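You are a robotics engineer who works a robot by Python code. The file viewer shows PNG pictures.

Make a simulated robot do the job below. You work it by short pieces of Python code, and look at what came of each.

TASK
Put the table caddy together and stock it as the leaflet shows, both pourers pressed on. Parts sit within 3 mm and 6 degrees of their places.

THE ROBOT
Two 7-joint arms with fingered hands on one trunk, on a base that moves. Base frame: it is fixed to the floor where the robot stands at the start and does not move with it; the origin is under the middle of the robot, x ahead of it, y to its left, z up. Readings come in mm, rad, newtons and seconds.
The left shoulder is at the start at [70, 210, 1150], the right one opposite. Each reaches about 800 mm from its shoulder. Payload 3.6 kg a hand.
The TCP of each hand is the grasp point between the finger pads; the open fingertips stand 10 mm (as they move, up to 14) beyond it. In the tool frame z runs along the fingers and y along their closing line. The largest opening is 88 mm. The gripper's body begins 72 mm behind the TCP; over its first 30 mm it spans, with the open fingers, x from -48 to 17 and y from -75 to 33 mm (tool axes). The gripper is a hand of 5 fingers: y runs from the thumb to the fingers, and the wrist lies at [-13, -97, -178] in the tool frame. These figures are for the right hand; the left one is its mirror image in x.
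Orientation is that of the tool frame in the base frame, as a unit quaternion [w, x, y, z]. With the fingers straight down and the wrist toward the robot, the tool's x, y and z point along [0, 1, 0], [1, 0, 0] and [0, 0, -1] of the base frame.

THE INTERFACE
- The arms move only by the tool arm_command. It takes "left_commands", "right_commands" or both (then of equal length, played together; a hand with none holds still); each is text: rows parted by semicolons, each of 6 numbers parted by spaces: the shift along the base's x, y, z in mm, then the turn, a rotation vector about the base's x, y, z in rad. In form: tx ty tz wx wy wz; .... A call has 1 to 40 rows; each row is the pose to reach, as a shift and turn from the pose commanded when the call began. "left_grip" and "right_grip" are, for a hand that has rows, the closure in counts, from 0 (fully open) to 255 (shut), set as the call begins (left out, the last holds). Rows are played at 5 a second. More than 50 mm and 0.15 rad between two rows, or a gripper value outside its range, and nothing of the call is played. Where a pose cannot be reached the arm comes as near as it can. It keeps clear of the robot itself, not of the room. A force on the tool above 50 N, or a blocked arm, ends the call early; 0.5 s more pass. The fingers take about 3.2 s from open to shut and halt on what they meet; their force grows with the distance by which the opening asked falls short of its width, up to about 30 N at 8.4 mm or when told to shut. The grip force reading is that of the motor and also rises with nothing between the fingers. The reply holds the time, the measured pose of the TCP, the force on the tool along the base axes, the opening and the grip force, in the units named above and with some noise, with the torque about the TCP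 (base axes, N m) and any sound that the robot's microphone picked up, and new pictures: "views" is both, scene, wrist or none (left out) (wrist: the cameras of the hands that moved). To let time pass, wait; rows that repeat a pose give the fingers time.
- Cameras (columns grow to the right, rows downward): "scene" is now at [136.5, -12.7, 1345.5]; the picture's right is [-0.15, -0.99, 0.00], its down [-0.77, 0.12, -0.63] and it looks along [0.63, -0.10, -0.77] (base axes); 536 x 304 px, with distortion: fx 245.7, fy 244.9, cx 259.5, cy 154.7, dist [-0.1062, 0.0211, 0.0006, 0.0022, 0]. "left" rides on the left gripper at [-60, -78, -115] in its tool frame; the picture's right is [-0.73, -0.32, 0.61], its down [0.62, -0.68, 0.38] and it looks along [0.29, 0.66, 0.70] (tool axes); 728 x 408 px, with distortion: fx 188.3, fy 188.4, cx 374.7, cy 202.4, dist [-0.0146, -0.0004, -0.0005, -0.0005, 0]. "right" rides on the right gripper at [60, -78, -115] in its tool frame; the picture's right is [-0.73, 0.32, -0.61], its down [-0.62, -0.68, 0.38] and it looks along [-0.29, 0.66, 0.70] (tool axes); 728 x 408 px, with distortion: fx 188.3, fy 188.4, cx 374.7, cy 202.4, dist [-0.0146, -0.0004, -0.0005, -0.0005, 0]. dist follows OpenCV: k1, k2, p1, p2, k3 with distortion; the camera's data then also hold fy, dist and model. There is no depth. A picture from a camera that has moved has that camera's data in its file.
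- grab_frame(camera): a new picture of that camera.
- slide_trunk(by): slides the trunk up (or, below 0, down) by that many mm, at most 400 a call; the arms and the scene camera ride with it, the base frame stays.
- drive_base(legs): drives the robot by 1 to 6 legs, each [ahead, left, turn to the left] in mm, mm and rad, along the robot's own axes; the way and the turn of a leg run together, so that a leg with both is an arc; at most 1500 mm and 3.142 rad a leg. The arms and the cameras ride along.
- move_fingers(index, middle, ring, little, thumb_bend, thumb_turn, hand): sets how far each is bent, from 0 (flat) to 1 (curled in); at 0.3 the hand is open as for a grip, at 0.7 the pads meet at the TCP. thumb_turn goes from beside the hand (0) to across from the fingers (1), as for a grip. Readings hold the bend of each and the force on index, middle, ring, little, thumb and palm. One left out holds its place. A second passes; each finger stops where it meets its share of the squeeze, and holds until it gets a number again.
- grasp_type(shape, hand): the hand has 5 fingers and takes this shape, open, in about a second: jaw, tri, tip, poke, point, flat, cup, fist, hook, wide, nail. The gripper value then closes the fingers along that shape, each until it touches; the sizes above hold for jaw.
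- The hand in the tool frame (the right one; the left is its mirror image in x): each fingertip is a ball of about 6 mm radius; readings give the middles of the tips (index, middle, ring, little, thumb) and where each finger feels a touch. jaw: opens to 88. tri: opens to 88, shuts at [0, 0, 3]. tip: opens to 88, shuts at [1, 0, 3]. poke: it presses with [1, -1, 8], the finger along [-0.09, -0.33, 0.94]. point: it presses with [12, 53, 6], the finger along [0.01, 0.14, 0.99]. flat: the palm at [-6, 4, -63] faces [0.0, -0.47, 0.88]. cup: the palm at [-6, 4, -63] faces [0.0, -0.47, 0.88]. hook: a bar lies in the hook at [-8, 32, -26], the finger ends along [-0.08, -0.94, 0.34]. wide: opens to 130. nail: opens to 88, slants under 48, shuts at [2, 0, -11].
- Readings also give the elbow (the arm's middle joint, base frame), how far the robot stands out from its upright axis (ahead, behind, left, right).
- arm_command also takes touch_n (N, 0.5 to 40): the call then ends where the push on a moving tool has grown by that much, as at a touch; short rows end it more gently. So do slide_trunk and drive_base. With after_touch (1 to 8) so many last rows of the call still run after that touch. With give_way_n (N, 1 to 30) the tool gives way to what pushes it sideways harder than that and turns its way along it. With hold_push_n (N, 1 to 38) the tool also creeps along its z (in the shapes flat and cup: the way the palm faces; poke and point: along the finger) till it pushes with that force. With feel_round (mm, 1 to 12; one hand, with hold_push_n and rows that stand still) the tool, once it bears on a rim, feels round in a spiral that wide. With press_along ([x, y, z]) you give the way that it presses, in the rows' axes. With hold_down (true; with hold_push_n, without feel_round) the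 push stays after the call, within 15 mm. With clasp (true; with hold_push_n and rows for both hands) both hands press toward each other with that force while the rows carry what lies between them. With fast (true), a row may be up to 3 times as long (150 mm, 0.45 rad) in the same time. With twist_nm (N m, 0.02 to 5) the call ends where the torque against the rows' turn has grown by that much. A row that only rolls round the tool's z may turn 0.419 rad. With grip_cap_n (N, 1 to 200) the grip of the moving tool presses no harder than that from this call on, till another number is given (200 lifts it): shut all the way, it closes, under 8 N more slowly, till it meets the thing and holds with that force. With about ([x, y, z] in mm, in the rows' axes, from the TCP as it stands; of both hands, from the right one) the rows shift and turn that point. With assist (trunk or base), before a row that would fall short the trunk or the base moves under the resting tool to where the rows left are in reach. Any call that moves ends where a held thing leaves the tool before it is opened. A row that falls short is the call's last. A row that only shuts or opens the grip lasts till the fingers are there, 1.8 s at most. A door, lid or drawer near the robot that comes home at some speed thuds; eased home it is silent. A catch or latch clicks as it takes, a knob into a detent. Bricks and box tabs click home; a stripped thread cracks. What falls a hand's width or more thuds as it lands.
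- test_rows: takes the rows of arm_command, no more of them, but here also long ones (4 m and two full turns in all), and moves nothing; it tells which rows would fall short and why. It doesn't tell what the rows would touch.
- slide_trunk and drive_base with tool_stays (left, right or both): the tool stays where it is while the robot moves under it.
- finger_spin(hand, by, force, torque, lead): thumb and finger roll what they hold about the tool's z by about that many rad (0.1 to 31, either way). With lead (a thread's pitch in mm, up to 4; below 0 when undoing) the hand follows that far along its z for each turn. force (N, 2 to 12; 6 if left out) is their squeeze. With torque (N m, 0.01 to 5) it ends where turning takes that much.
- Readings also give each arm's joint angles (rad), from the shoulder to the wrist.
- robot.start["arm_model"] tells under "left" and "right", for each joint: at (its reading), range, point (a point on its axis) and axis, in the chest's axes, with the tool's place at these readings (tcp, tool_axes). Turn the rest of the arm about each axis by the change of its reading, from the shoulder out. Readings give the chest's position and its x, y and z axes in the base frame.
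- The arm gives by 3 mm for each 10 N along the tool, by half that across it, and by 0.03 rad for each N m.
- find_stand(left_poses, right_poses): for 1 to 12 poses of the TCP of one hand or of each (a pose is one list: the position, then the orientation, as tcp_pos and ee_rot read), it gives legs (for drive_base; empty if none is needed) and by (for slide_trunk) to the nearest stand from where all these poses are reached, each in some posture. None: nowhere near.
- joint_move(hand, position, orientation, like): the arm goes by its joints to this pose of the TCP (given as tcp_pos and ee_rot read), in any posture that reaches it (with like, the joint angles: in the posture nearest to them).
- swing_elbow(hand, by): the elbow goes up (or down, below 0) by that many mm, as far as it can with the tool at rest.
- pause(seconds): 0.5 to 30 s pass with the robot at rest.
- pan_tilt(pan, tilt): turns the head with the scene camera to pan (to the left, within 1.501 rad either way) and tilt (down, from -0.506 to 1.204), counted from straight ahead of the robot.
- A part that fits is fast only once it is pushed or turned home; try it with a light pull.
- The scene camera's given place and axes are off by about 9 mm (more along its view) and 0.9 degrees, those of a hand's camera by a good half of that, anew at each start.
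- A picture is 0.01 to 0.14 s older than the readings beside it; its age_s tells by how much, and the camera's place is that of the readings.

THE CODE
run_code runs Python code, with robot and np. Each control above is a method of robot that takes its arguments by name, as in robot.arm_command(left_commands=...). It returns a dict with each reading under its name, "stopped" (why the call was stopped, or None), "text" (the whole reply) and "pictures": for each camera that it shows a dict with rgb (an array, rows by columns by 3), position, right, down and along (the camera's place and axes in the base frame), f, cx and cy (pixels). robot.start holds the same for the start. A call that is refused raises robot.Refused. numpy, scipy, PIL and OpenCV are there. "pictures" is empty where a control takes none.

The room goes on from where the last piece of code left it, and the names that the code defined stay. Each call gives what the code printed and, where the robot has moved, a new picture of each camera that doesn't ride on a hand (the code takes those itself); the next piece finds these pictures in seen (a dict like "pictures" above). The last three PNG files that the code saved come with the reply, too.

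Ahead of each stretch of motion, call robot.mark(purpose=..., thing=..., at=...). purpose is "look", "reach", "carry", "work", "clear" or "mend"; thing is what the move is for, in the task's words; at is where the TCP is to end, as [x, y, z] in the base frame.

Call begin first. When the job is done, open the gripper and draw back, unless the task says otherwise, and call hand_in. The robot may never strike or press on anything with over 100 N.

Request:
begin()

```text
The code runs in /workdir/runs/start0.
time: 0.0
left_tcp_pos: [495.2, 281.0, 1176.3]
left_ee_rot: [-0.001, 0.706, 0.708, 0.0]
left_wrist_force: [0.3, -0.2, 0.7]
left_torque: [0.01, 0.0, -0.02]
left_grip_width: 87.5
left_finger_force: 0.1
left_shape: jaw
left_bend: [0.3, 0.3, 0.3, 0.3, 0.3, 0.97]
left_finger forces: [0.0, 0.0, 0.0, 0.0, 0.0, 0.0]
left_fingertips: [[-5.2, 48.0, 2.3], [9.2, 49.6, 2.5], [23.6, 50.2, -0.5], [36.2, 48.6, -15.5], [0.1, -49.6, 0.7]]
left_joint angles: [-0.257, 2.232, 0.578, 1.909, 1.836, -1.052, 0.73]
left_elbow: [145.8, 442.9, 1340.7]
right_tcp_pos: [471.6, -192.8, 1114.6]
right_ee_rot: [-0.001, 0.707, 0.707, -0.001]
right_wrist_force: [-0.4, -0.5, 0.0]
right_torque: [0.0, 0.0, -0.04]
right_grip_width: 87.7
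right_finger_force: 0.1
right_shape: jaw
right_bend: [0.3, 0.3, 0.3, 0.3, 0.3, 0.97]
right_finger forces: [0.1, 0.0, 0.1, 0.0, 0.1, 0.0]
right_fingertips: [[4.5, 48.6, 2.2], [-8.8, 50.1, 2.8], [-22.5, 50.3, -0.4], [-36.5, 47.8, -15.7], [0.3, -49.9, 0.6]]
right_joint angles: [2.152, 1.016, -1.73, 2.155, 1.422, -1.412, 1.154]
right_elbow: [226.7, -455.4, 1248.0]
trunk travel left (down, up): [-686.0, 254.0]
robot x, y, heading: [1.8, 1.7, -0.0]
stands out: [559.0, 267.0, 522.0, 521.0]
chest position: [2.0, 1.0, 1149.9]
chest axes: [[1.0, 0.0, -0.0022], [0.0, 1.0, -0.0001], [0.0022, 0.0001, 1.0]]
head pan, tilt: [-0.154, 0.883]
at 0 s; pictures: scene
```

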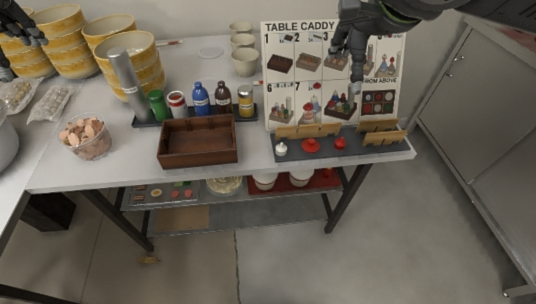

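```python
from PIL import Image
import cv2, json
print(robot.start.keys())
def save(p,name,scale=2,crop=None):
    im=p['rgb']
    if crop: 
        x0,y0,x1,y1=crop; im=im[y0:y1,x0:x1]
    im=cv2.resize(im,None,fx=scale,fy=scale,interpolation=cv2.INTER_CUBIC)
    Image.fromarray(im).save(name)
P={}
for c in ['scene','left','right']:
    r=robot.grab_frame(camera=c)
    print(r.keys())
    p=r['pictures'][c]; P[c]=p
    print({k:v for k,v in p.items() if k!='rgb'})
    save(p,c+'.png',3 if c=='scene' else 2)
print(robot.start['arm_model'])
```

```text
dict_keys(['stopped', 'text', 'time', 'left_tcp_pos', 'left_ee_rot', 'left_wrist_force', 'left_torque', 'left_grip_width', 'left_finger_force', 'left_shape', 'left_bend', 'left_finger forces', 'left_fingertips', 'left_joint angles', 'left_elbow', 'right_tcp_pos', 'right_ee_rot', 'right_wrist_force', 'right_torque', 'right_grip_width', 'right_finger_force', 'right_shape', 'right_bend', 'right_finger forces', 'right_fingertips', 'right_joint angles', 'right_elbow', 'trunk travel left (down, up)', 'robot x, y, heading', 'stands out', 'chest position', 'chest axes', 'head pan, tilt', 'pictures', 'arm_model'])
dict_keys(['stopped', 'text', 'taken', 'pictures'])
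{'position': array([ 136.5,  -12.7, 1345.5]), 'right': array([-1.526e-01, -9.883e-01,  5.000e-04]), 'down': array([-0.7651,  0.1178, -0.633 ]), 'along': array([ 0.6256, -0.097 , -0.7741]), 'f': 245.7, 'cx': 259.5, 'cy': 154.7, 'fy': 244.9, 'dist': array([-0.1062,  0.0211,  0.0006,  0.0022,  0.    ]), 'model': 'radial', 'age_s': 0.038}
dict_keys(['stopped', 'text', 'taken', 'pictures'])
{'position': array([ 416.8,  220.8, 1290.7]), 'right': array([-0.3236, -0.7262, -0.6066]), 'down': array([-0.6814,  0.6237, -0.3831]), 'along': array([ 0.6565,  0.2894, -0.6966]), 'f': 188.3, 'cx': 374.7, 'cy': 202.4, 'fy': 188.4, 'dist': array([-0.0146, -0.0004, -0.0005, -0.0005,  0.    ]), 'model': 'radial', 'age_s': 0.034}
dict_keys(['stopped', 'text', 'taken', 'pictures'])
{'position': array([ 393.9, -133. , 1230.8]), 'right': array([ 0.3233, -0.7253,  0.6078]), 'down': array([-0.6814, -0.6241, -0.3823]), 'along': array([ 0.6566, -0.2906, -0.6959]), 'f': 188.3, 'cx': 374.7, 'cy': 202.4, 'fy': 188.4, 'dist': array([-0.0146, -0.0004, -0.0005, -0.0005,  0.    ]), 'model': 'radial', 'age_s': 0.04}
{'left': {'at': [-0.25709, 2.23263, 0.5784, 1.90869, 1.83678, -1.05296, 0.72955], 'range': [[-1.15192, 2.96706], [-0.40143, 2.56563], [-2.56563, 2.56563], [0.03491, 2.51327], [-2.86234, 2.86234], [-1.41372, 1.41372], [-3.00197, 3.00197]], 'point': [[67.5, 142.2, 0.3], [67.5, 210.1, 0.3], [81.7, 282.7, 55.1], [141.7, 442.3, 188.8], [230.9, 406.8, 206.9], [392.4, 292.3, 206.4], [425.7, 292.3, 162.6]], 'axis': [[0.0, -1.0, -0.0001], [0.9677, 0.0, -0.2521], [-0.1549, -0.7887, -0.5949], [0.3625, 0.5148, -0.7769], [-0.8157, 0.5784, 0.0027], [-0.5302, -0.7459, -0.4032], [-0.6047, -0.0007, 0.7965]], 'slides': [False, False, False, False, False, False, False], 'tcp': [489.9, 279.8, 28.9], 'tool_axes': [[-0.0009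, 1.0, 0.0002], [1.0, 0.0009, 0.0036], [0.0036, 0.0002, -1.0]]}, 'right': {'at': [2.15112, 1.01578, -1.72892, 2.15461, 1.42157, -1.41197, 1.15384], 'range': [[-1.15192, 2.96706], [-0.40143, 2.56563], [-2.56563, 2.56563], [0.03491, 2.51327], [-2.86234, 2.86234], [-1.41372, 1.41372], [-3.00197, 3.00197]], 'point': [[67.5, -142.5, 0.3], [67.5, -210.4, 0.3], [107.9, -288.7, 26.9], [225.4, -456.0, 98.8], [287.3, -384.2, 121.9], [369.4, -205.4, 144.9], [402.6, -205.4, 101.1]], 'axis': [[0.0, -1.0, -0.0001], [0.5502, 0.0001, -0.835], [0.4401, -0.8499, 0.2898], [-0.4316, 0.0828, 0.8982], [0.4144, 0.9027, 0.1159], [0.7282, -0.4053, 0.5527], [0.6046, -0.0001, -0.7966]], 'slides': [False, False, False, False, False, False, False], 'tcp': [466.9, -192.8, -32.6], 'tool_axes': [[0.0003, 1.0, 0.0001], [1.0, -0.0003, 0.0034], [0.0034, 0.0001, -1.0]]}}
at 0 s; pictures: scene.png, left.png, right.png
```

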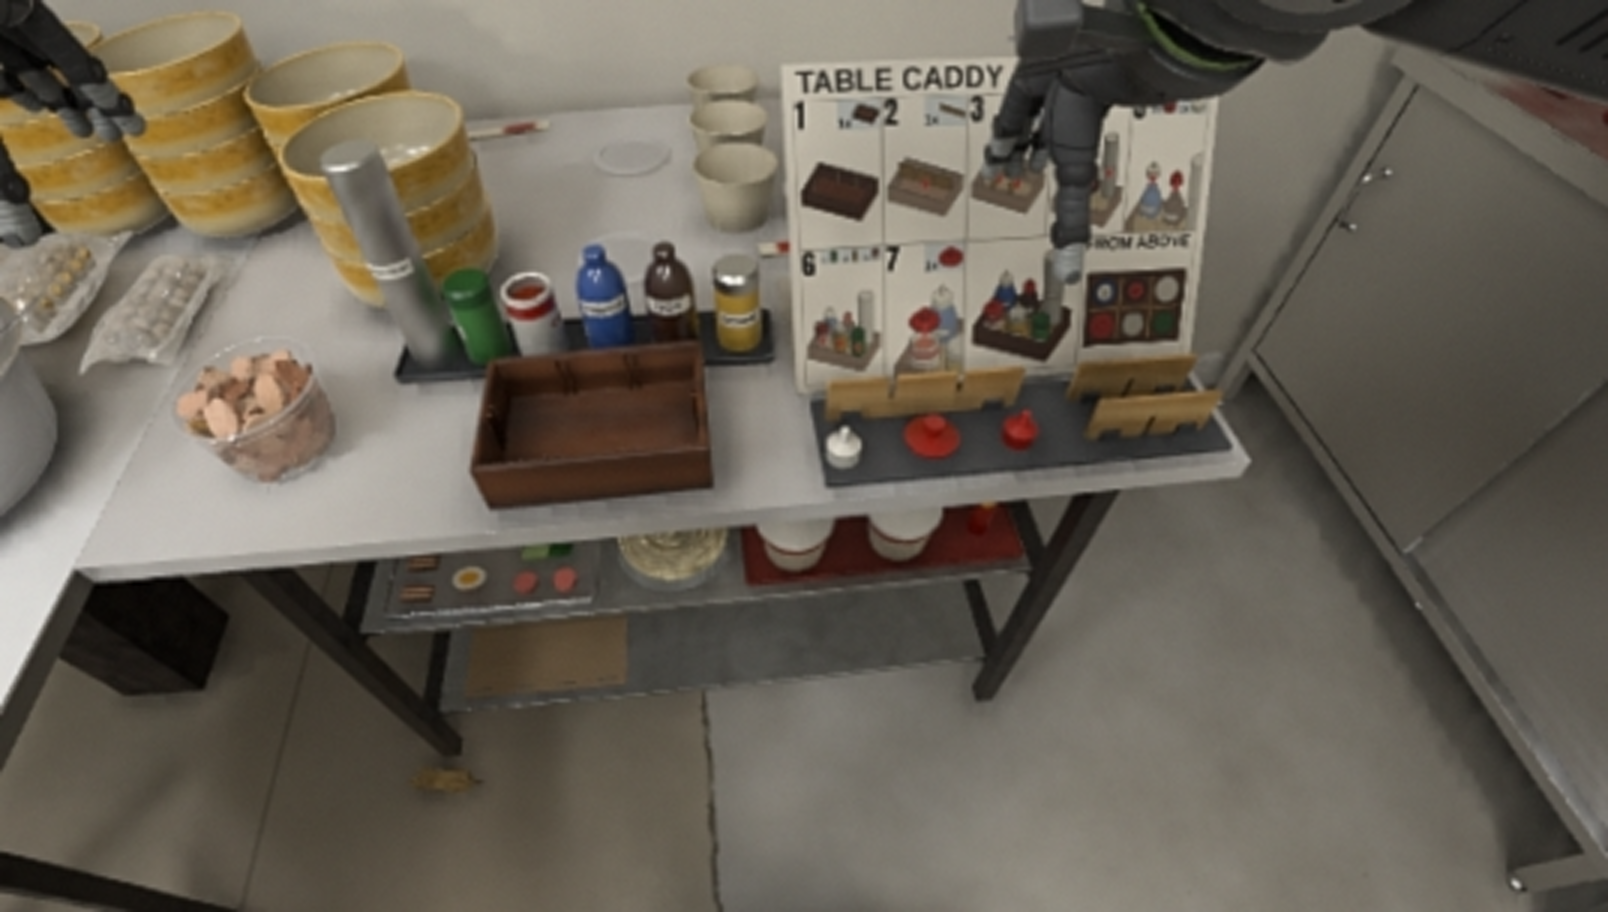

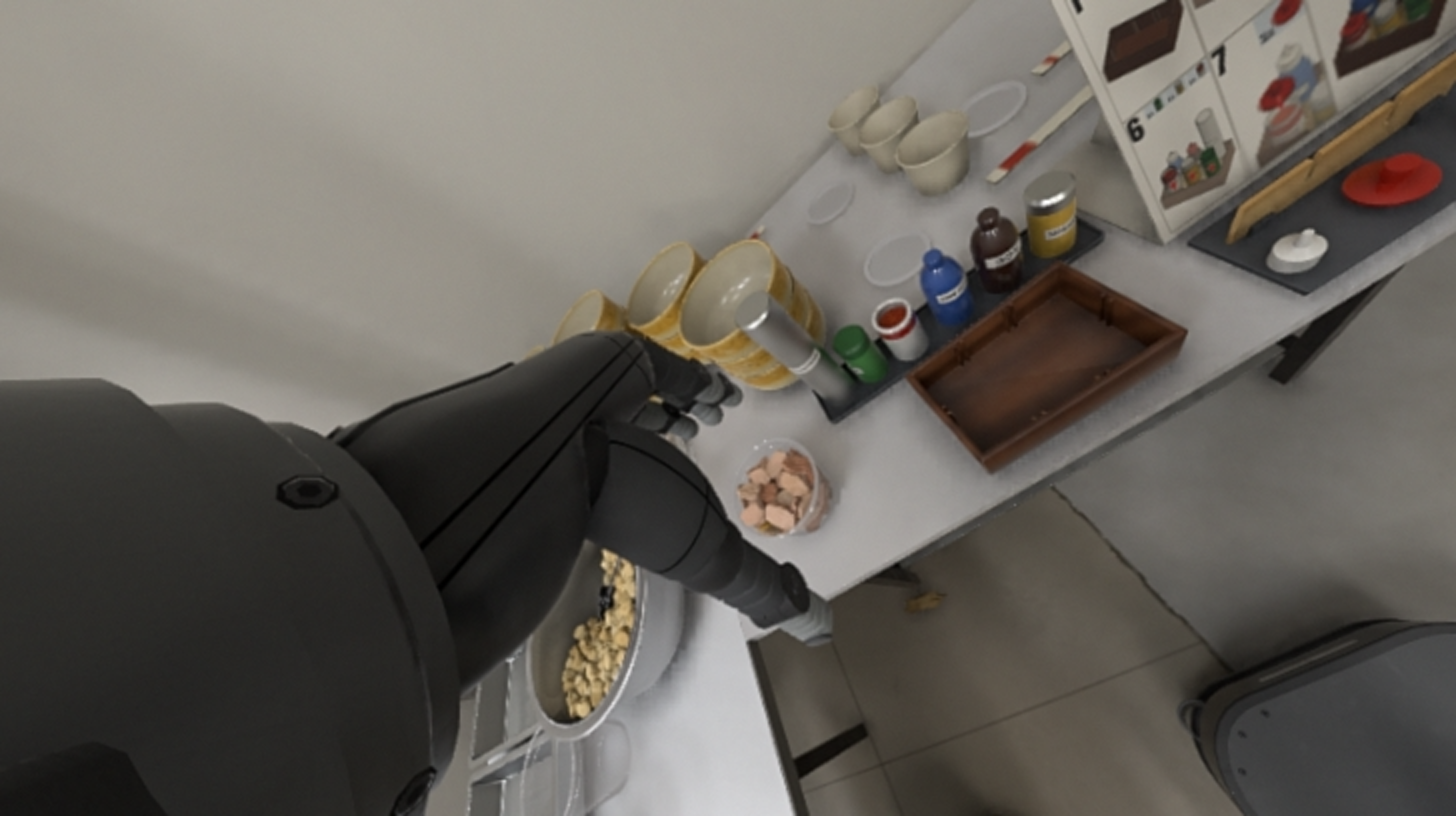

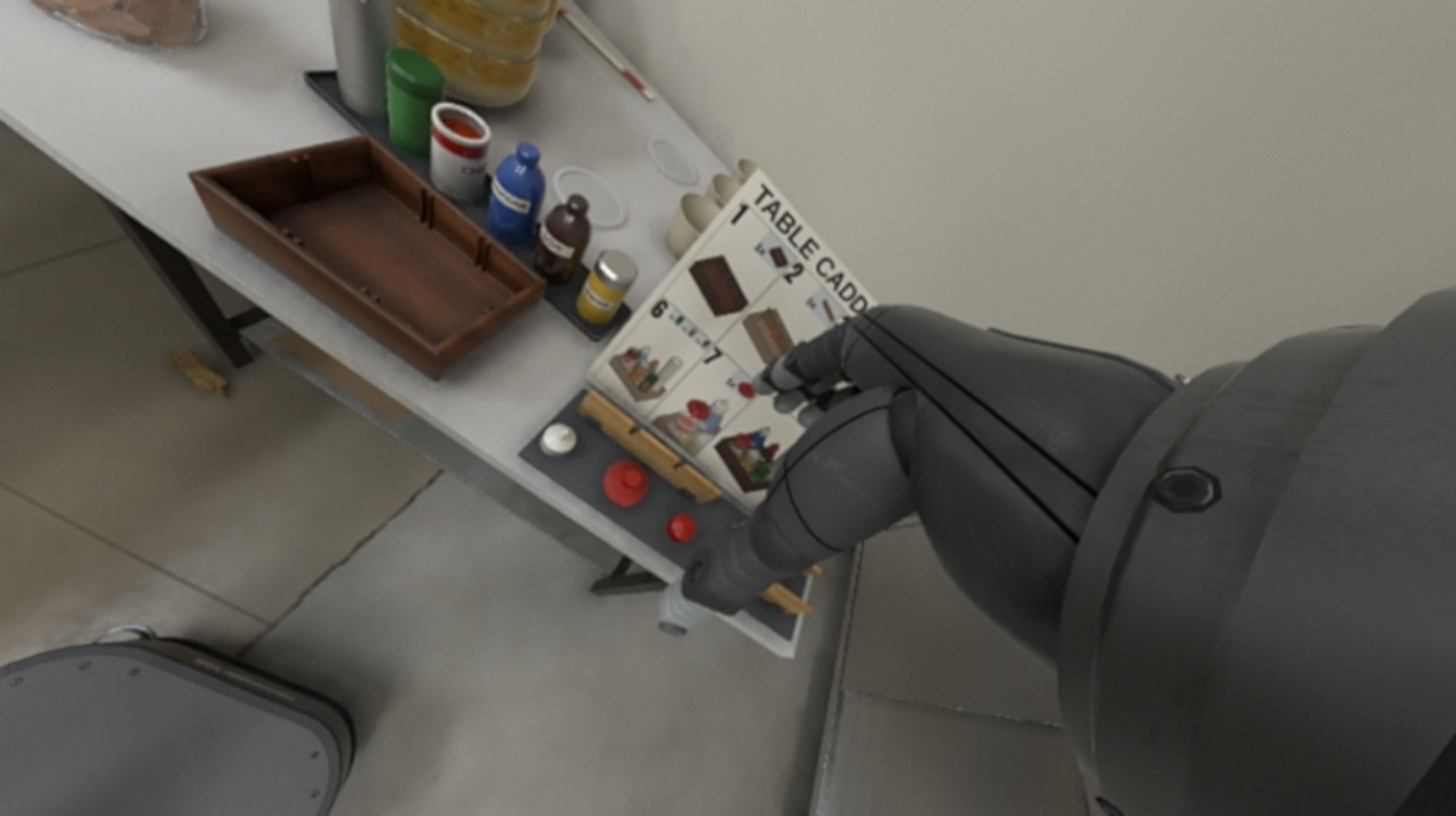

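```python
from scipy.spatial.transform import Rotation as Rot
def grab(c,n=6):
    ps=[robot.grab_frame(camera=c)['pictures'][c] for i in range(n)]
    p=dict(ps[-1]); p['rgb']=np.clip(np.mean([q['rgb'].astype(float) for q in ps],0)+.5,0,255).astype(np.uint8)
    for k in ['position','right','down','along']: p[k]=np.mean([q[k] for q in ps],0)
    return p
def KD(p): return np.array([[p['f'],0,p['cx']],[0,p['fy'],p['cy']],[0,0,1.]]),np.array(p['dist'],float)
def Rc(p): return np.array([p['right'],p['down'],p['along']]).T
def ray(p,u,v):
    K,D=KD(p)
    x=cv2.undistortPointsIter(np.array([[[u,v]]],float),K,D,None,None,(3,100,1e-9))[0,0]
    d=Rc(p)@np.array([x[0],x[1],1.]); return d/np.linalg.norm(d)
def onz(p,u,v,z):
    d=ray(p,u,v); o=np.array(p['position']); return o+d*(z-o[2])/d[2]
def proj(p,X):
    K,D=KD(p); X=np.atleast_2d(np.array(X,float)); Xc=(X-p['position'])@Rc(p)
    return cv2.projectPoints(Xc,np.zeros(3),np.zeros(3),K,D)[0].reshape(-1,2)
def tri(obs):
    A=np.zeros((3,3));b=np.zeros(3)
    for p,u,v in obs:
        d=ray(p,u,v);M=np.eye(3)-np.outer(d,d);A+=M;b+=M@p['position']
    X=np.linalg.solve(A,b)
    return X.round(1),[ (proj(p,X)[0]-[u,v]).round(1).tolist() for p,u,v in obs]
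def zoom(p,name,crop,s=6,grid=10,pts=None,lines=None,gain=1.0):
    x0,y0,x1,y1=crop
    im=p['rgb'][y0:y1,x0:x1]
    if gain!=1: im=(255*(im/255.)**(1/gain)).astype(np.uint8)
    im=cv2.resize(im,None,fx=s,fy=s,interpolation=cv2.INTER_CUBIC).copy()
    f=lambda u,v:(int(round(((u-x0+.5)*s-.5)*16)),int(round(((v-y0+.5)*s-.5)*16)))
    if grid:
        for u in range((x0//grid+1)*grid,x1,grid):
            X=int((u-x0+.5)*s); cv2.line(im,(X,0),(X,8),(255,255,0),1); cv2.putText(im,str(u),(X-12,20),0,.38,(255,255,0),1)
            for v in range((y0//grid+1)*grid,y1,grid):
                cv2.circle(im,(X,int((v-y0+.5)*s)),1,(0,255,255),-1)
        for v in range((y0//grid+1)*grid,y1,grid):
            Y=int((v-y0+.5)*s); cv2.line(im,(0,Y),(8,Y),(255,255,0),1); cv2.putText(im,str(v),(10,Y+4),0,.38,(255,255,0),1)
    if pts is not None:
        for u,v in proj(p,pts): cv2.circle(im,f(u,v),40,(0,255,0),1,cv2.LINE_AA,4)
    if lines is not None:
        for L in lines:
            L=np.array(L,float); Q=np.concatenate([np.linspace(a,b,6) for a,b in zip(L[:-1],L[1:])])
            uv=proj(p,Q); 
            for a,b in zip(uv[:-1],uv[1:]):
                if np.abs(a).max()<3000 and np.abs(b).max()<3000: cv2.line(im,f(*a),f(*b),(0,255,0),1,cv2.LINE_AA,4)
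    Image.fromarray(im).save(name)
P0={c:grab(c,10) for c in ['scene','left','right']}
zoom(P0['scene'],'a.png',(250,10,420,170),7)
zoom(P0['scene'],'b.png',(100,35,270,175),8)
zoom(P0['right'],'c.png',(80,0,420,330),4,grid=20)
```

```text
at 0 s; pictures: a.png, b.png, c.png
```

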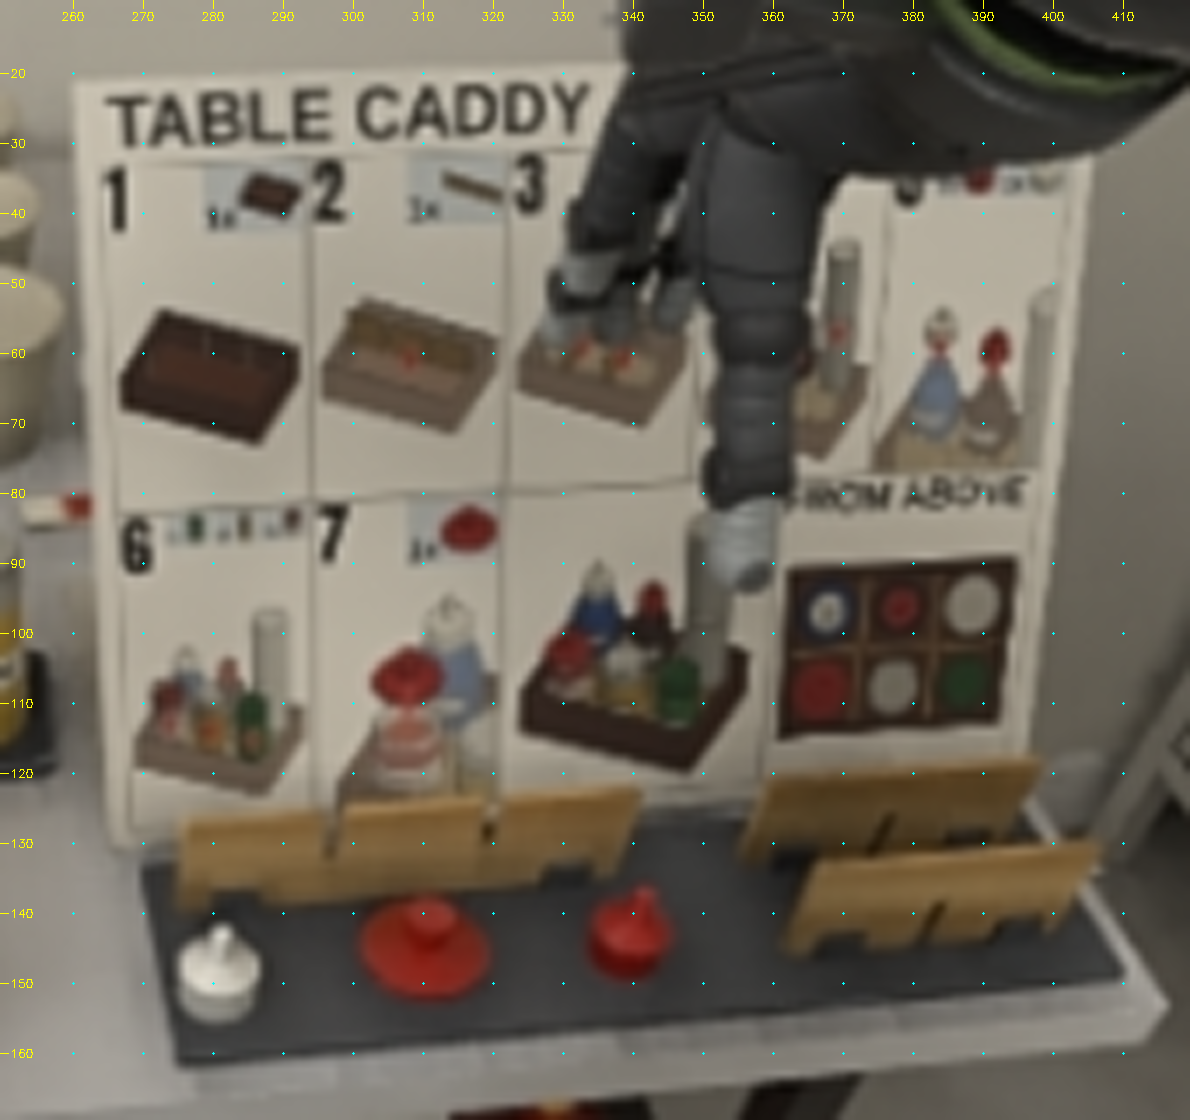

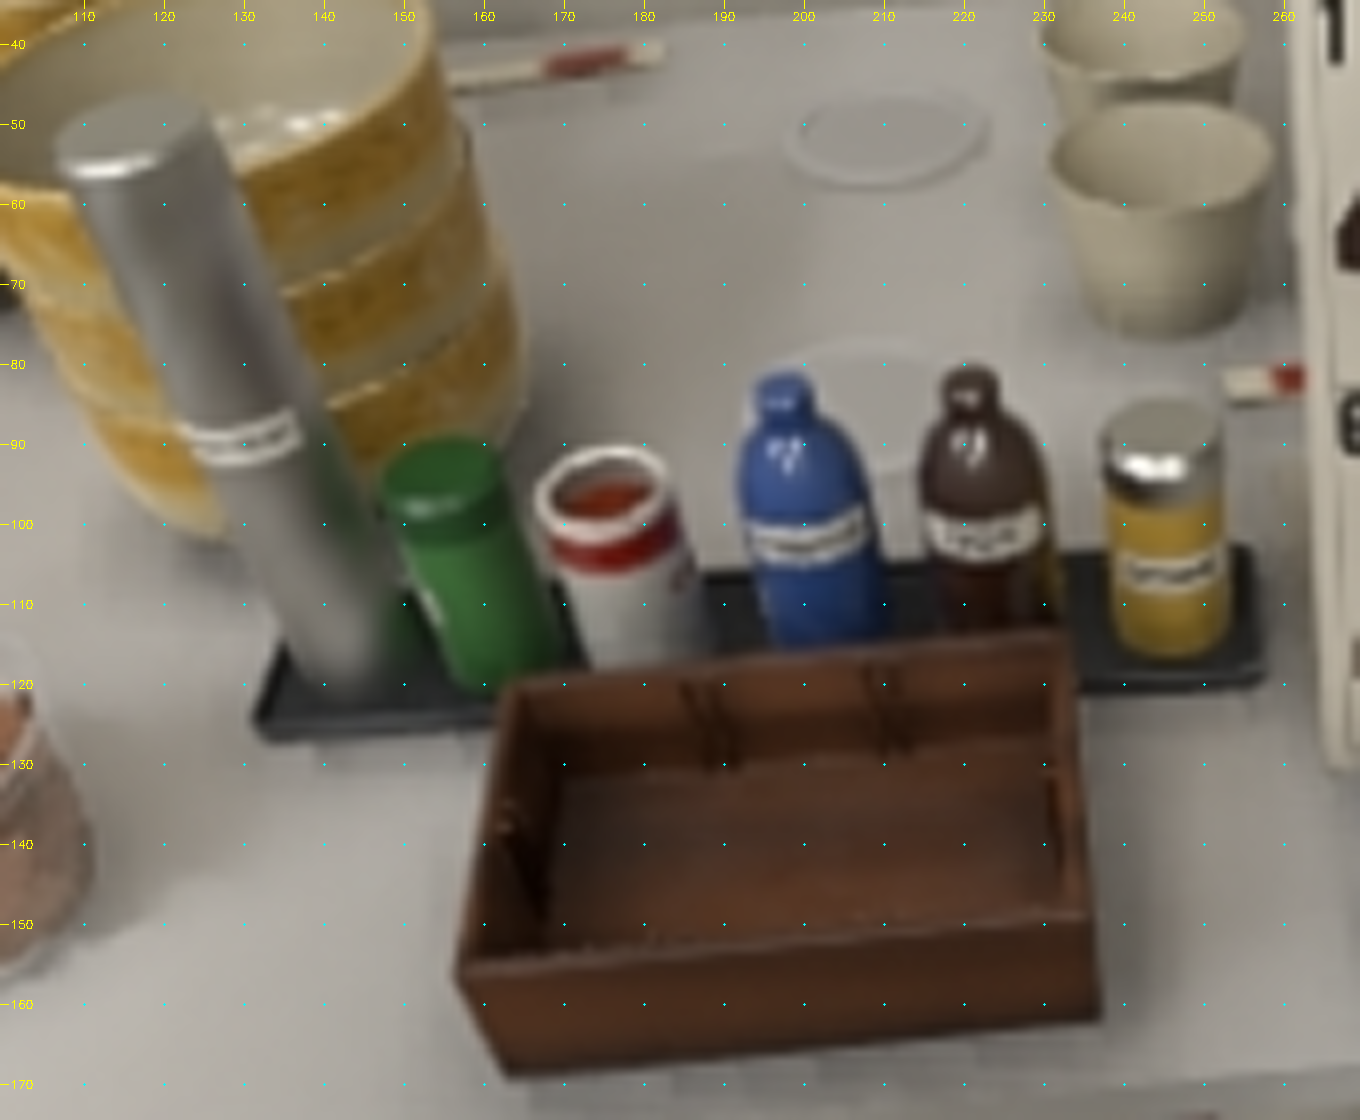

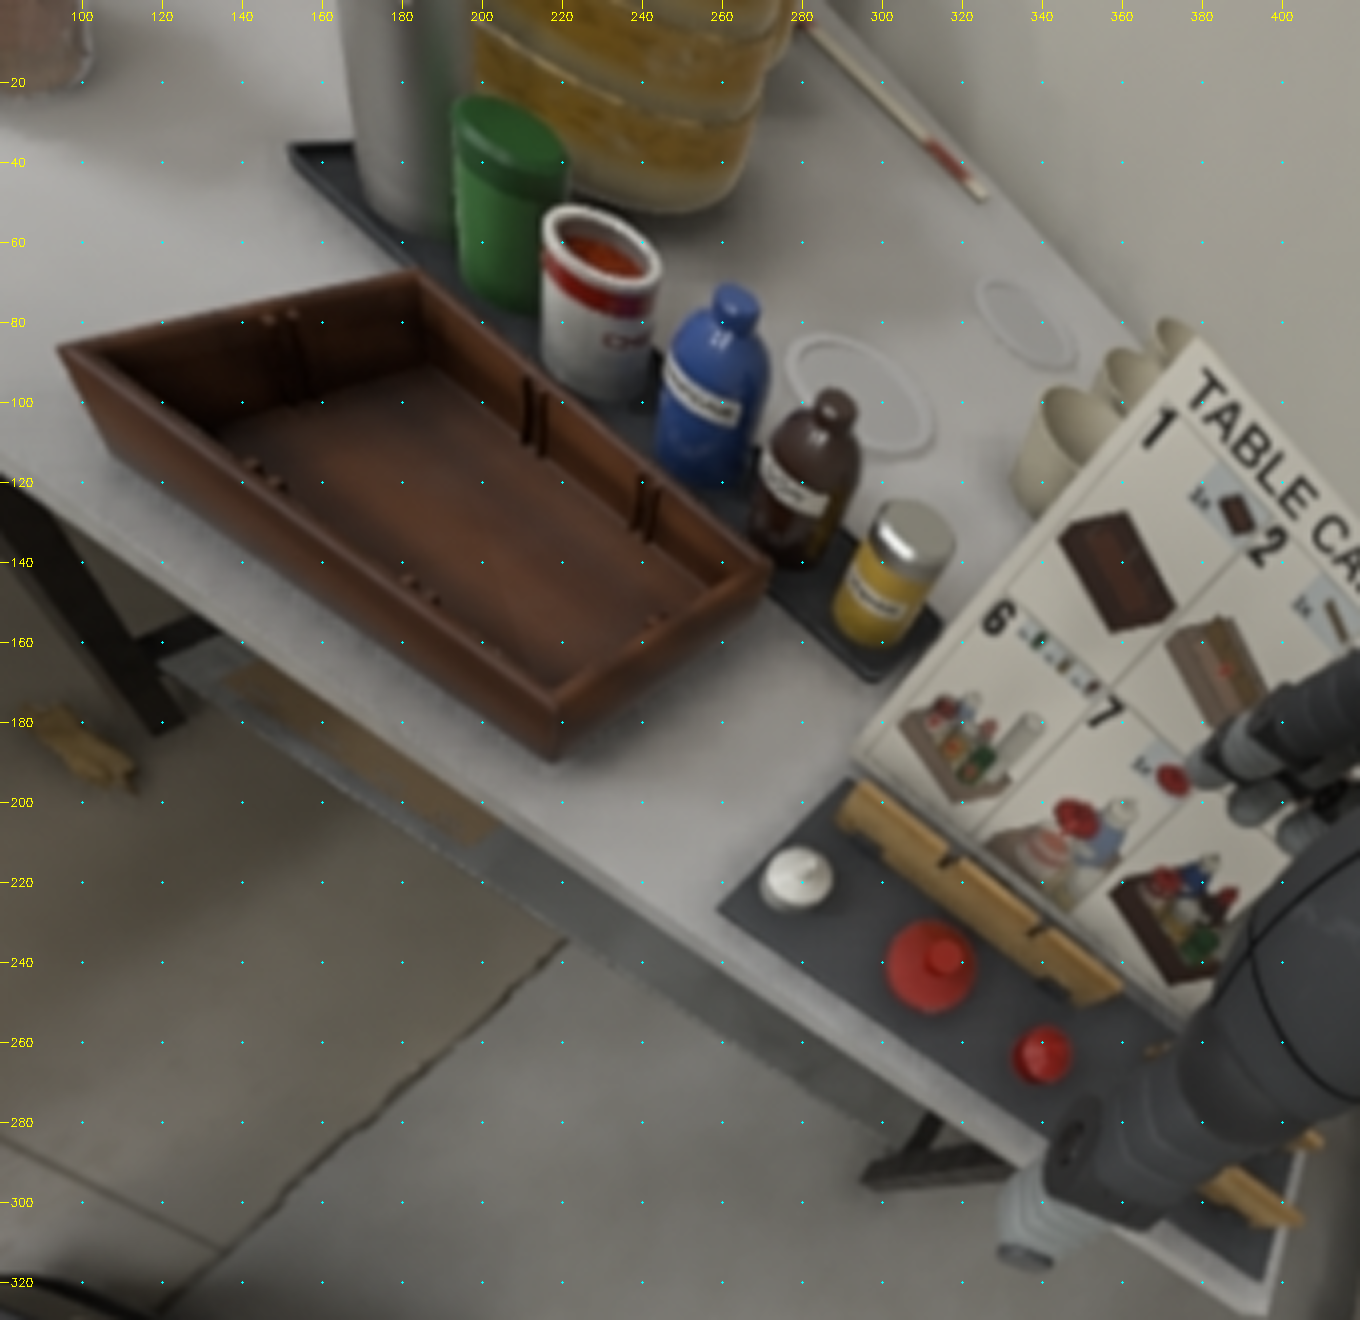

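```python
zoom(P0['left'],'a.png',(355,70,610,250),6)
zoom(P0['left'],'b.png',(520,0,728,160),7)
zoom(P0['right'],'c.png',(250,180,420,335),8)
```

```text
at 0 s; pictures: a.png, b.png, c.png
```

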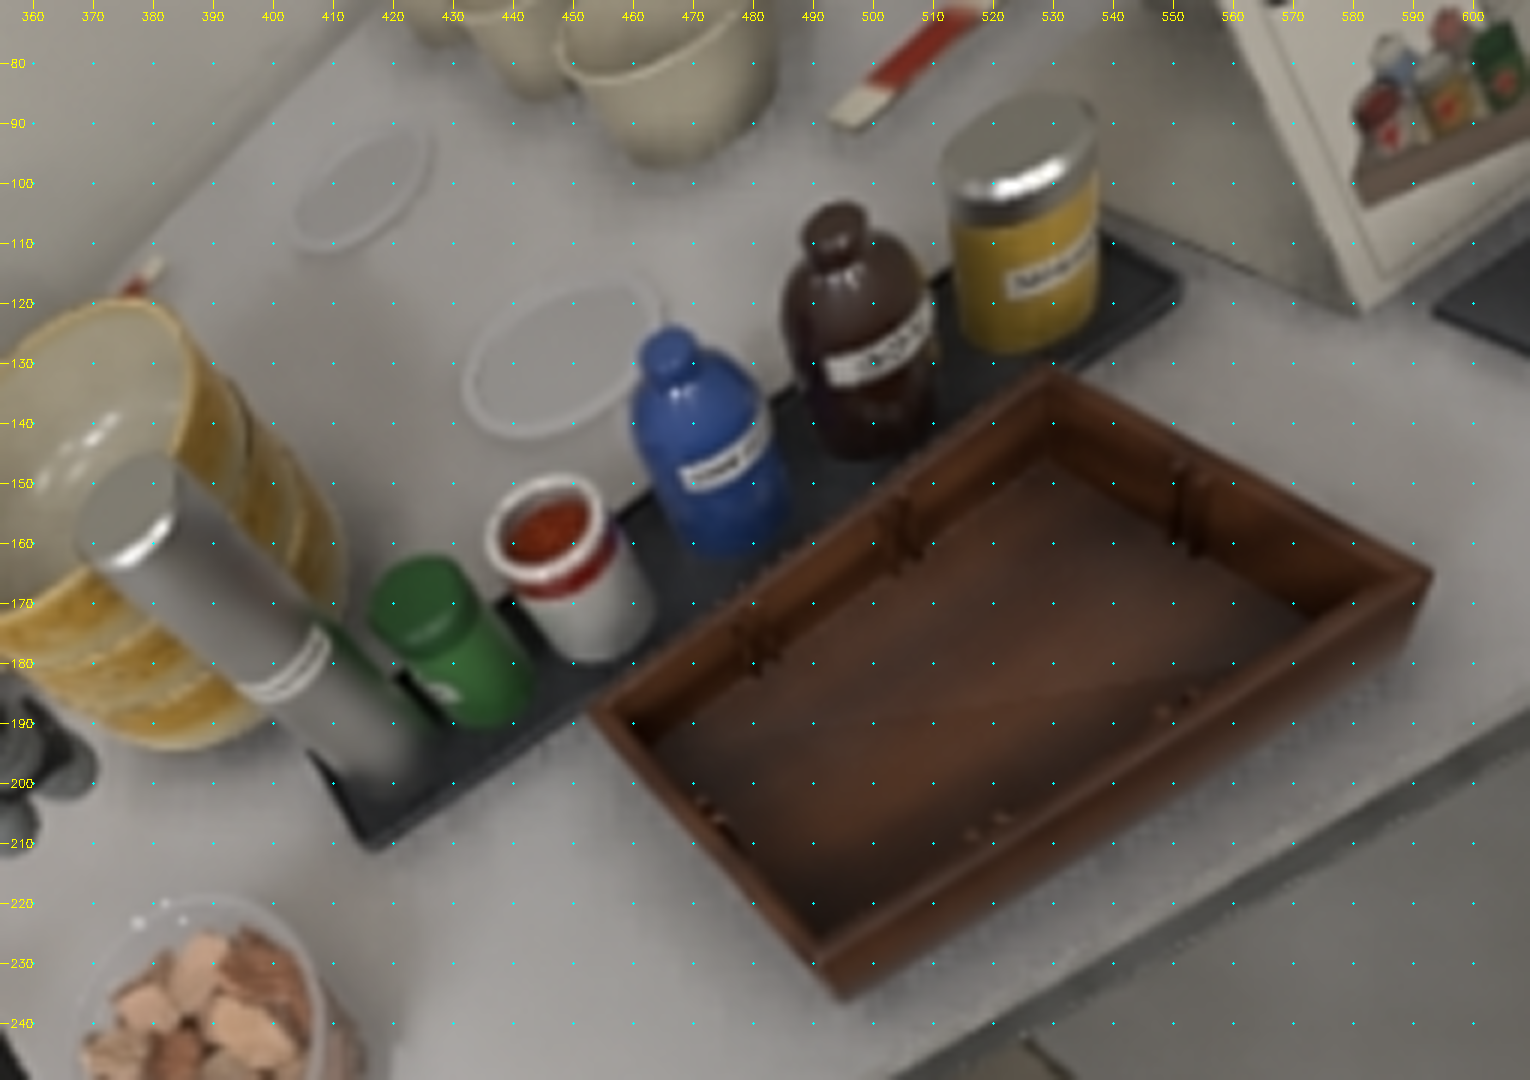

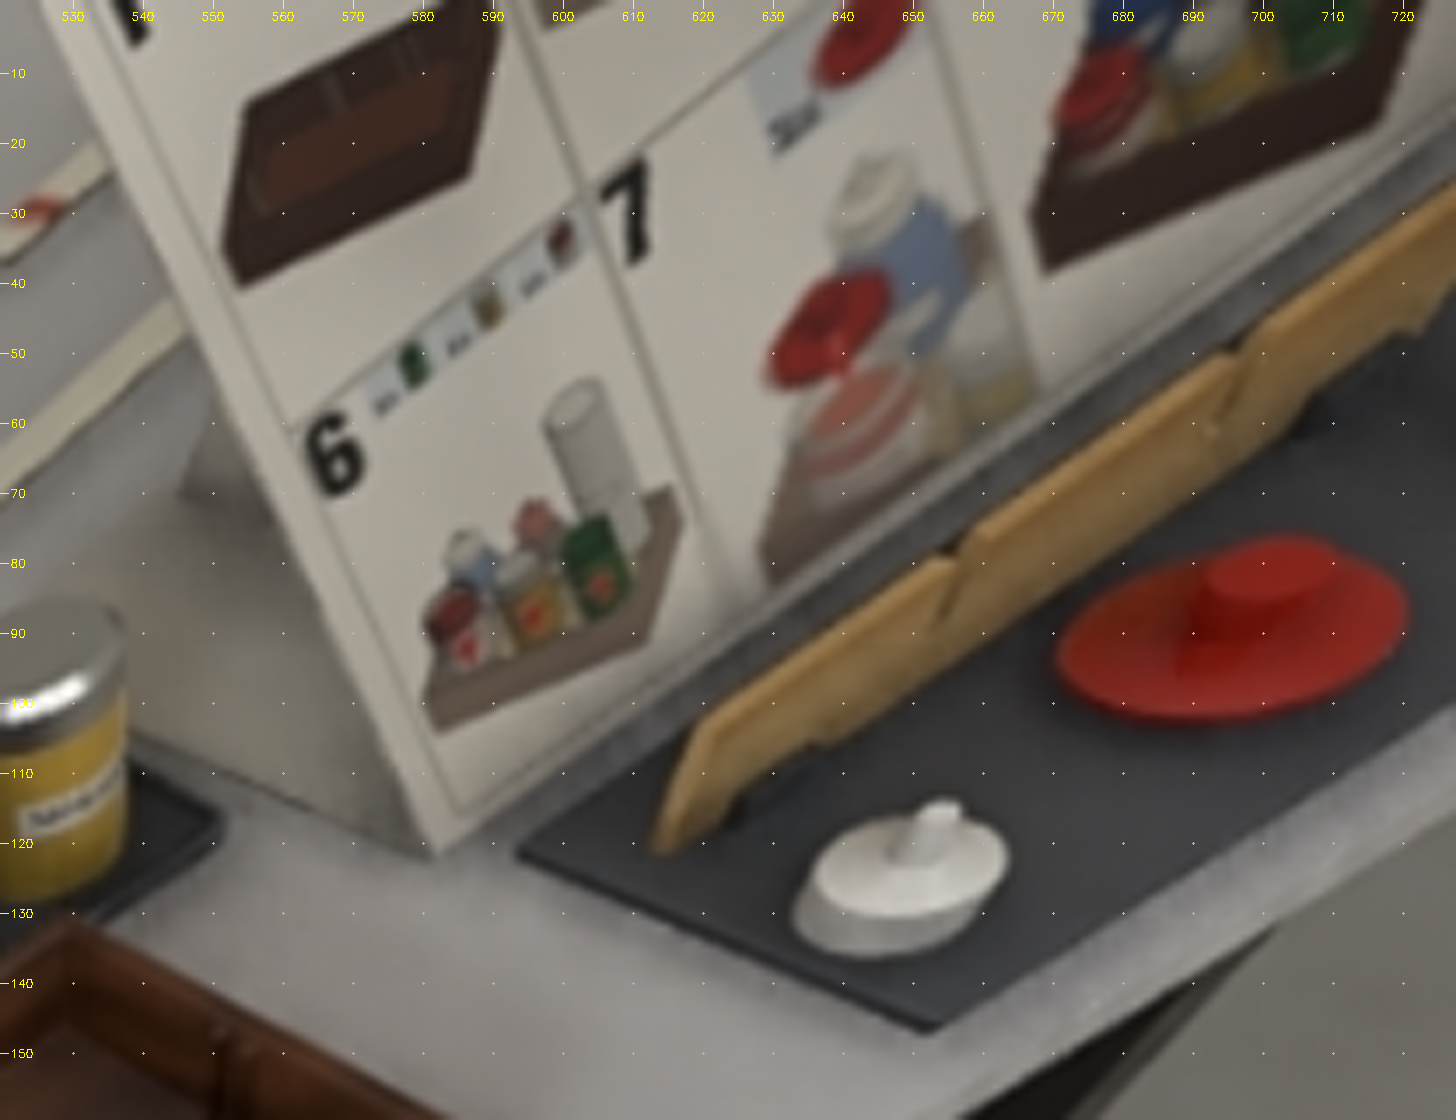

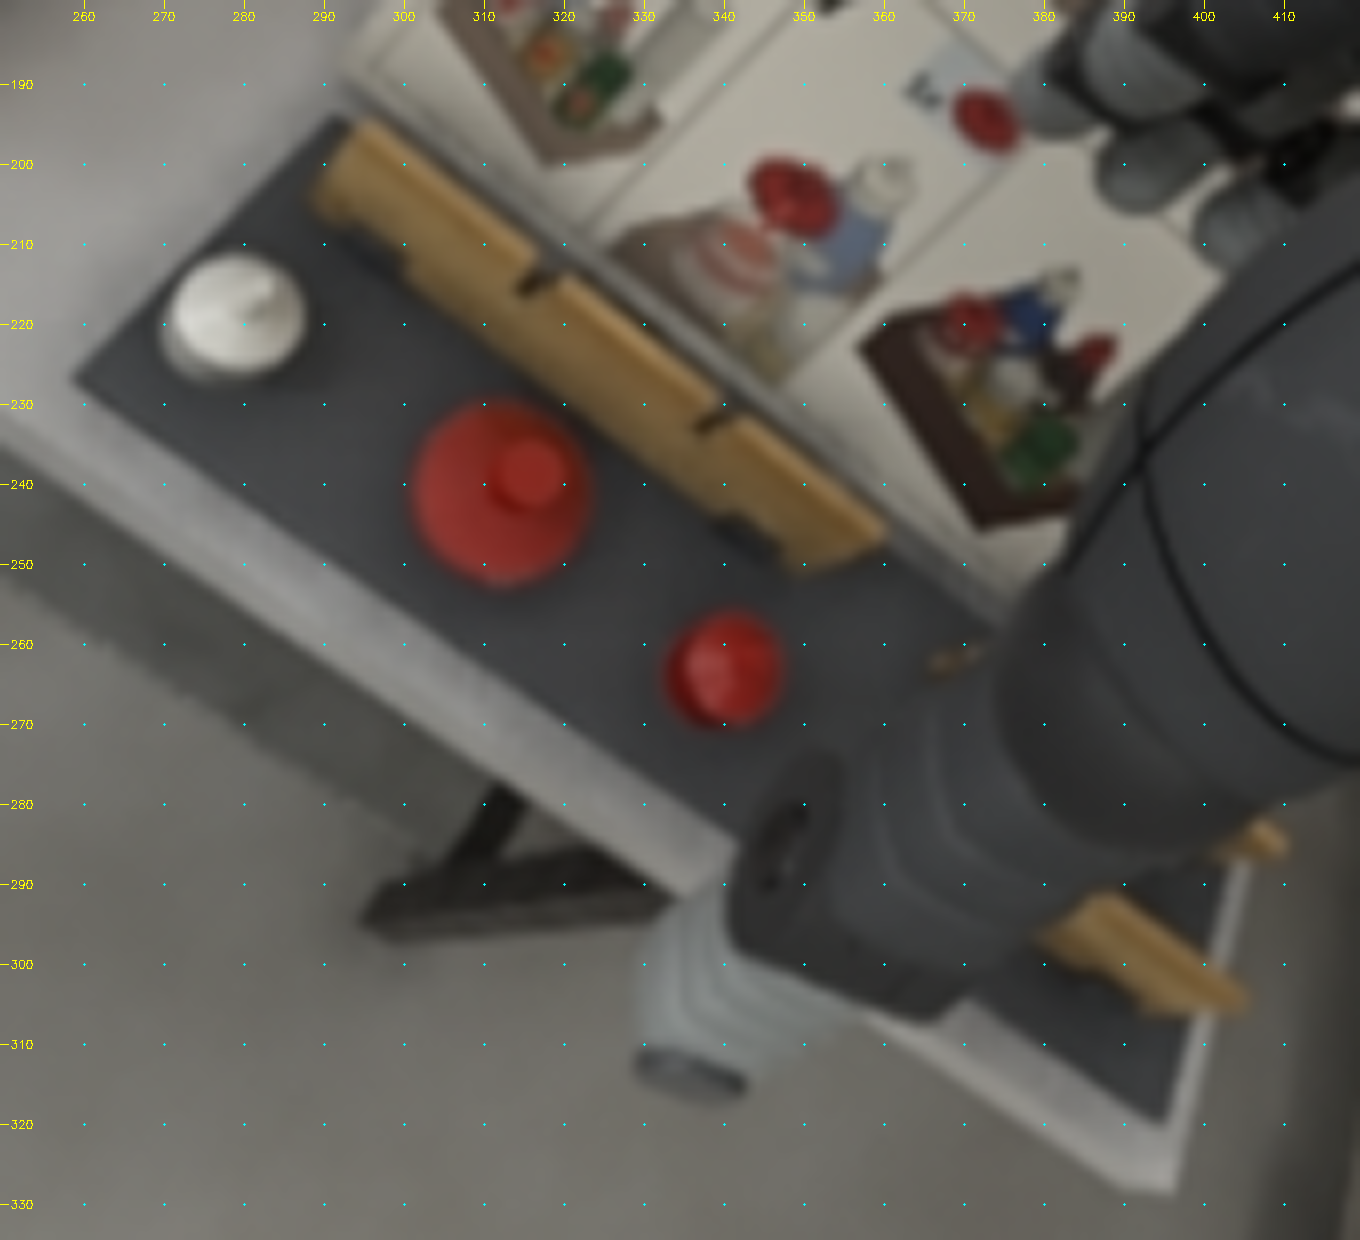

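```python
from scipy.optimize import least_squares
PICS={'s0':('scene',P0['scene']),'l0':('left',P0['left']),'r0':('right',P0['right'])}
OBS={'s0':dict(bNL=(156.4,155.5),bFL=(162.4,119.5),bFR=(233.3,113.0),bNR=(236.0,148.9),bNLb=(162.6,169.5),bNRb=(237.3,162),tray=(131,124.3),blue=(197.4,82.6),soy=(220.6,81.8),ses=(244.8,88.5),chili=(175.1,96),green=(154.8,93.3),steel=(116.4,51),lfTL=(260.2,21.2),lfBL=(265.2,130.9),mNL=(274.8,161.6),mFL=(269.5,132),mNR=(410.2,148.5),dL=(275.6,126.6),dR=(341.1,122.5),wtip=(281.1,142.6),knob=(311.1,140.2)),
'r0':dict(bNL=(93.8,86.8),bFL=(183.8,66.8),bFR=(272.8,141.5),bNR=(218.5,175.8),bNRb=(217.8,190),bNLb=(107.5,112.5),blue=(263.8,74),soy=(288.8,100.3),ses=(308.3,132),chili=(230,61.3),green=(207.3,33.3),tray=(151.5,36),lfTL=(378.8,84),lfBL=(292.3,187.5),mNL=(258.3,226.8),mFL=(291.4,193.9),mNR=(395.1,320.4),dL=(295.4,195.1),dR=(360,245.8),wtip=(283.5,215.4),knob=(316,238.5)),
'l0':dict(bFL=(452.5,187.8),bFR=(530,130.2),bNR=(593.8,164.8),bNL=(491.2,231.5),bNLb=(495,236.7),bNRb=(589.2,176.7),blue=(465.8,127),soy=(493.5,106.5),ses=(524.2,92.8),chili=(445.5,157.5),green=(424,168.2),steel=(375.7,154.5),tray=(415.8,210.3),lfBL=(581.6,122.1),mFL=(593.2,120.9),mNL=(652.6,146.4),dL=(619.5,102.6),wtip=(653.8,115.2),knob=(701.4,80.5))}
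CAMS=['scene','left','right']
CAL={c:np.zeros(6) for c in CAMS}
def corr(p,e):
    q=dict(p);R=Rc(p); U,_,V=np.linalg.svd(R); R=U@V
    q['position']=np.array(p['position'])+R@e[:3]
    R2=R@Rot.from_rotvec(e[3:]).as_matrix()
    q['right'],q['down'],q['along']=R2.T
    return q
def C(k): return corr(PICS[k][1],CAL[PICS[k][0]])
def bundle(extra=None,verbose=True):
    global PT
    names=sorted({n for k in OBS for n in OBS[k] if sum(n in OBS[j] for j in OBS)>1})
    X0=[tri([(C(k),*OBS[k][n]) for k in OBS if n in OBS[k]])[0] for n in names]
    sig={'scene':np.array([4,4,7,.009,.009,.009]),'left':np.array([2.5,2.5,4,.005,.005,.005])};sig['right']=sig['left']
    def res(x):
        cal={c:x[6*i:6*i+6] for i,c in enumerate(CAMS)}; X=dict(zip(names,x[18:].reshape(-1,3)))
        r=[cal[c]/sig[c] for c in CAMS]
        for k in OBS:
            q=corr(PICS[k][1],cal[PICS[k][0]]); ns=[n for n in OBS[k] if n in X]
            if ns: r.append(((proj(q,[X[n] for n in ns])-np.array([OBS[k][n] for n in ns]))/.5).ravel())
        if extra: r.append(np.ravel(extra(cal,X)))
        return np.concatenate(r)
    s=least_squares(res,np.concatenate([CAL[c] for c in CAMS]+X0),loss='soft_l1',f_scale=2,x_scale='jac')
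    for i,c in enumerate(CAMS): CAL[c]=s.x[6*i:6*i+6]
    PT=dict(zip(names,s.x[18:].reshape(-1,3)))
    sd=np.sqrt(np.diag(np.linalg.inv(s.jac.T@s.jac)))
    if verbose:
        for i,c in enumerate(CAMS): print(c,CAL[c].round(4),sd[6*i:6*i+6].round(4))
        for i,n in enumerate(names): print(n,PT[n].round(1),sd[18+3*i:21+3*i].round(1),{k:(proj(C(k),PT[n])[0]-OBS[k][n]).round(1).tolist() for k in OBS if n in OBS[k]})
np.set_printoptions(suppress=True,linewidth=200)
bundle()
```

```text
scene [-7.0744  2.3894 14.739  -0.0077 -0.0051 -0.0123] [3.4628 3.2914 3.715  0.0053 0.0049 0.0039]
left [-0.4588 -0.5167 -1.2243  0.      0.0009  0.0018] [2.3965 2.1797 3.0104 0.0042 0.0044 0.0035]
right [ 1.7364  1.3706 -1.017   0.002   0.0007  0.0003] [2.3948 2.2804 3.0971 0.0042 0.0043 0.0035]
bFL [685.5 192.5 861.7] [5.2 3.2 6.5] {'s0': [0.4, -0.1], 'r0': [-0.1, -0.0], 'l0': [-0.2, 0.1]}
bFR [681.7  -8.5 861.6] [5.1 2.6 6.3] {'s0': [-0.1, 0.3], 'r0': [-0.1, 0.1], 'l0': [-0.1, -0.4]}
bNL [549.9 194.2 861.2] [3.7 3.  6.2] {'s0': [-0.2, 1.0], 'r0': [-0.1, -0.1], 'l0': [-0.0, -0.9]}
bNLb [550.6 194.5 806.9] [3.8 3.1 6.9] {'s0': [0.1, -0.6], 'r0': [0.0, 0.1], 'l0': [-0.0, 0.4]}
bNR [547.4  -5.  862.3] [3.6 2.5 6. ] {'s0': [-0.5, -0.3], 'r0': [-0.2, 0.8], 'l0': [-0.2, -0.4]}
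bNRb [546.6  -6.5 812.1] [3.7 2.6 6.8] {'s0': [0.2, -1.1], 'r0': [0.2, 0.0], 'l0': [0.1, 1.1]}
blue [750.2  83.7 929.2] [5.7 2.6 5.5] {'s0': [-0.2, -0.0], 'r0': [0.1, 0.0], 'l0': [0.1, 0.0]}
chili [750.2 156.  891.9] [5.9 2.9 6.1] {'s0': [-0.2, -0.3], 'r0': [-0.1, 0.3], 'l0': [0.0, -0.0]}
dL [ 610.8 -118.8  861.7] [4.4 3.2 6.3] {'s0': [-0.0, 0.2], 'r0': [0.3, -0.3], 'l0': [0.2, 0.2]}
dR [ 606.4 -304.7  859.2] [6.4 6.1 9. ] {'s0': [-0.3, -0.0], 'r0': [0.2, 0.2]}
green [758.6 213.3 902. ] [6.2 3.4 6.2] {'s0': [-0.0, -0.1], 'r0': [0.3, -0.2], 'l0': [0.3, 0.6]}
knob [ 567.  -209.6  841.5] [4.2 4.1 6.9] {'s0': [-0.1, 0.1], 'r0': [0.1, -0.0], 'l0': [0.0, 0.0]}
lfBL [651.4 -98.9 807.8] [5.  3.2 7.2] {'s0': [0.4, -0.1], 'r0': [-0.5, 0.2], 'l0': [-0.3, -0.3]}
lfTL [ 799.6 -101.9 1068.8] [9.9 3.  5.1] {'s0': [-0.0, -0.1], 'r0': [-0.1, 0.1]}
mFL [ 636.2 -107.8  811.4] [4.8 3.2 7.2] {'s0': [-0.1, 1.3], 'r0': [0.1, -0.4], 'l0': [0.0, -0.4]}
mNL [ 532.8 -104.9  808.8] [3.7 3.1 7. ] {'s0': [-0.1, 0.1], 'r0': [0.3, -0.3], 'l0': [0.2, 0.3]}
mNR [ 518.3 -496.5  819. ] [4.7 9.4 9.1] {'s0': [0.1, -0.1], 'r0': [-0.1, -0.0]}
ses [737.8 -48.7 902.7] [5.7 2.8 5.9] {'s0': [-0.2, 0.1], 'r0': [0.4, -0.2], 'l0': [0.2, 0.2]}
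soy [743.5  17.7 928.4] [5.6 2.5 5.5] {'s0': [0.0, 0.2], 'r0': [0.1, -0.2], 'l0': [0.0, 0.0]}
steel [ 765.8  273.2 1038. ] [7.9 3.9 5.5] {'s0': [-0.1, 0.2], 'l0': [-0.0, -0.2]}
tray [727.7 308.4 819.2] [6.2 4.6 7.6] {'s0': [0.3, 0.0], 'r0': [-0.0, -0.0], 'l0': [-0.1, 0.1]}
wtip [ 563.8 -127.   848. ] [3.9 3.2 6.5] {'s0': [0.5, -0.0], 'r0': [-0.5, 0.1], 'l0': [-0.2, -0.2]}
at 0 s; pictures: none, as the robot has not moved
```

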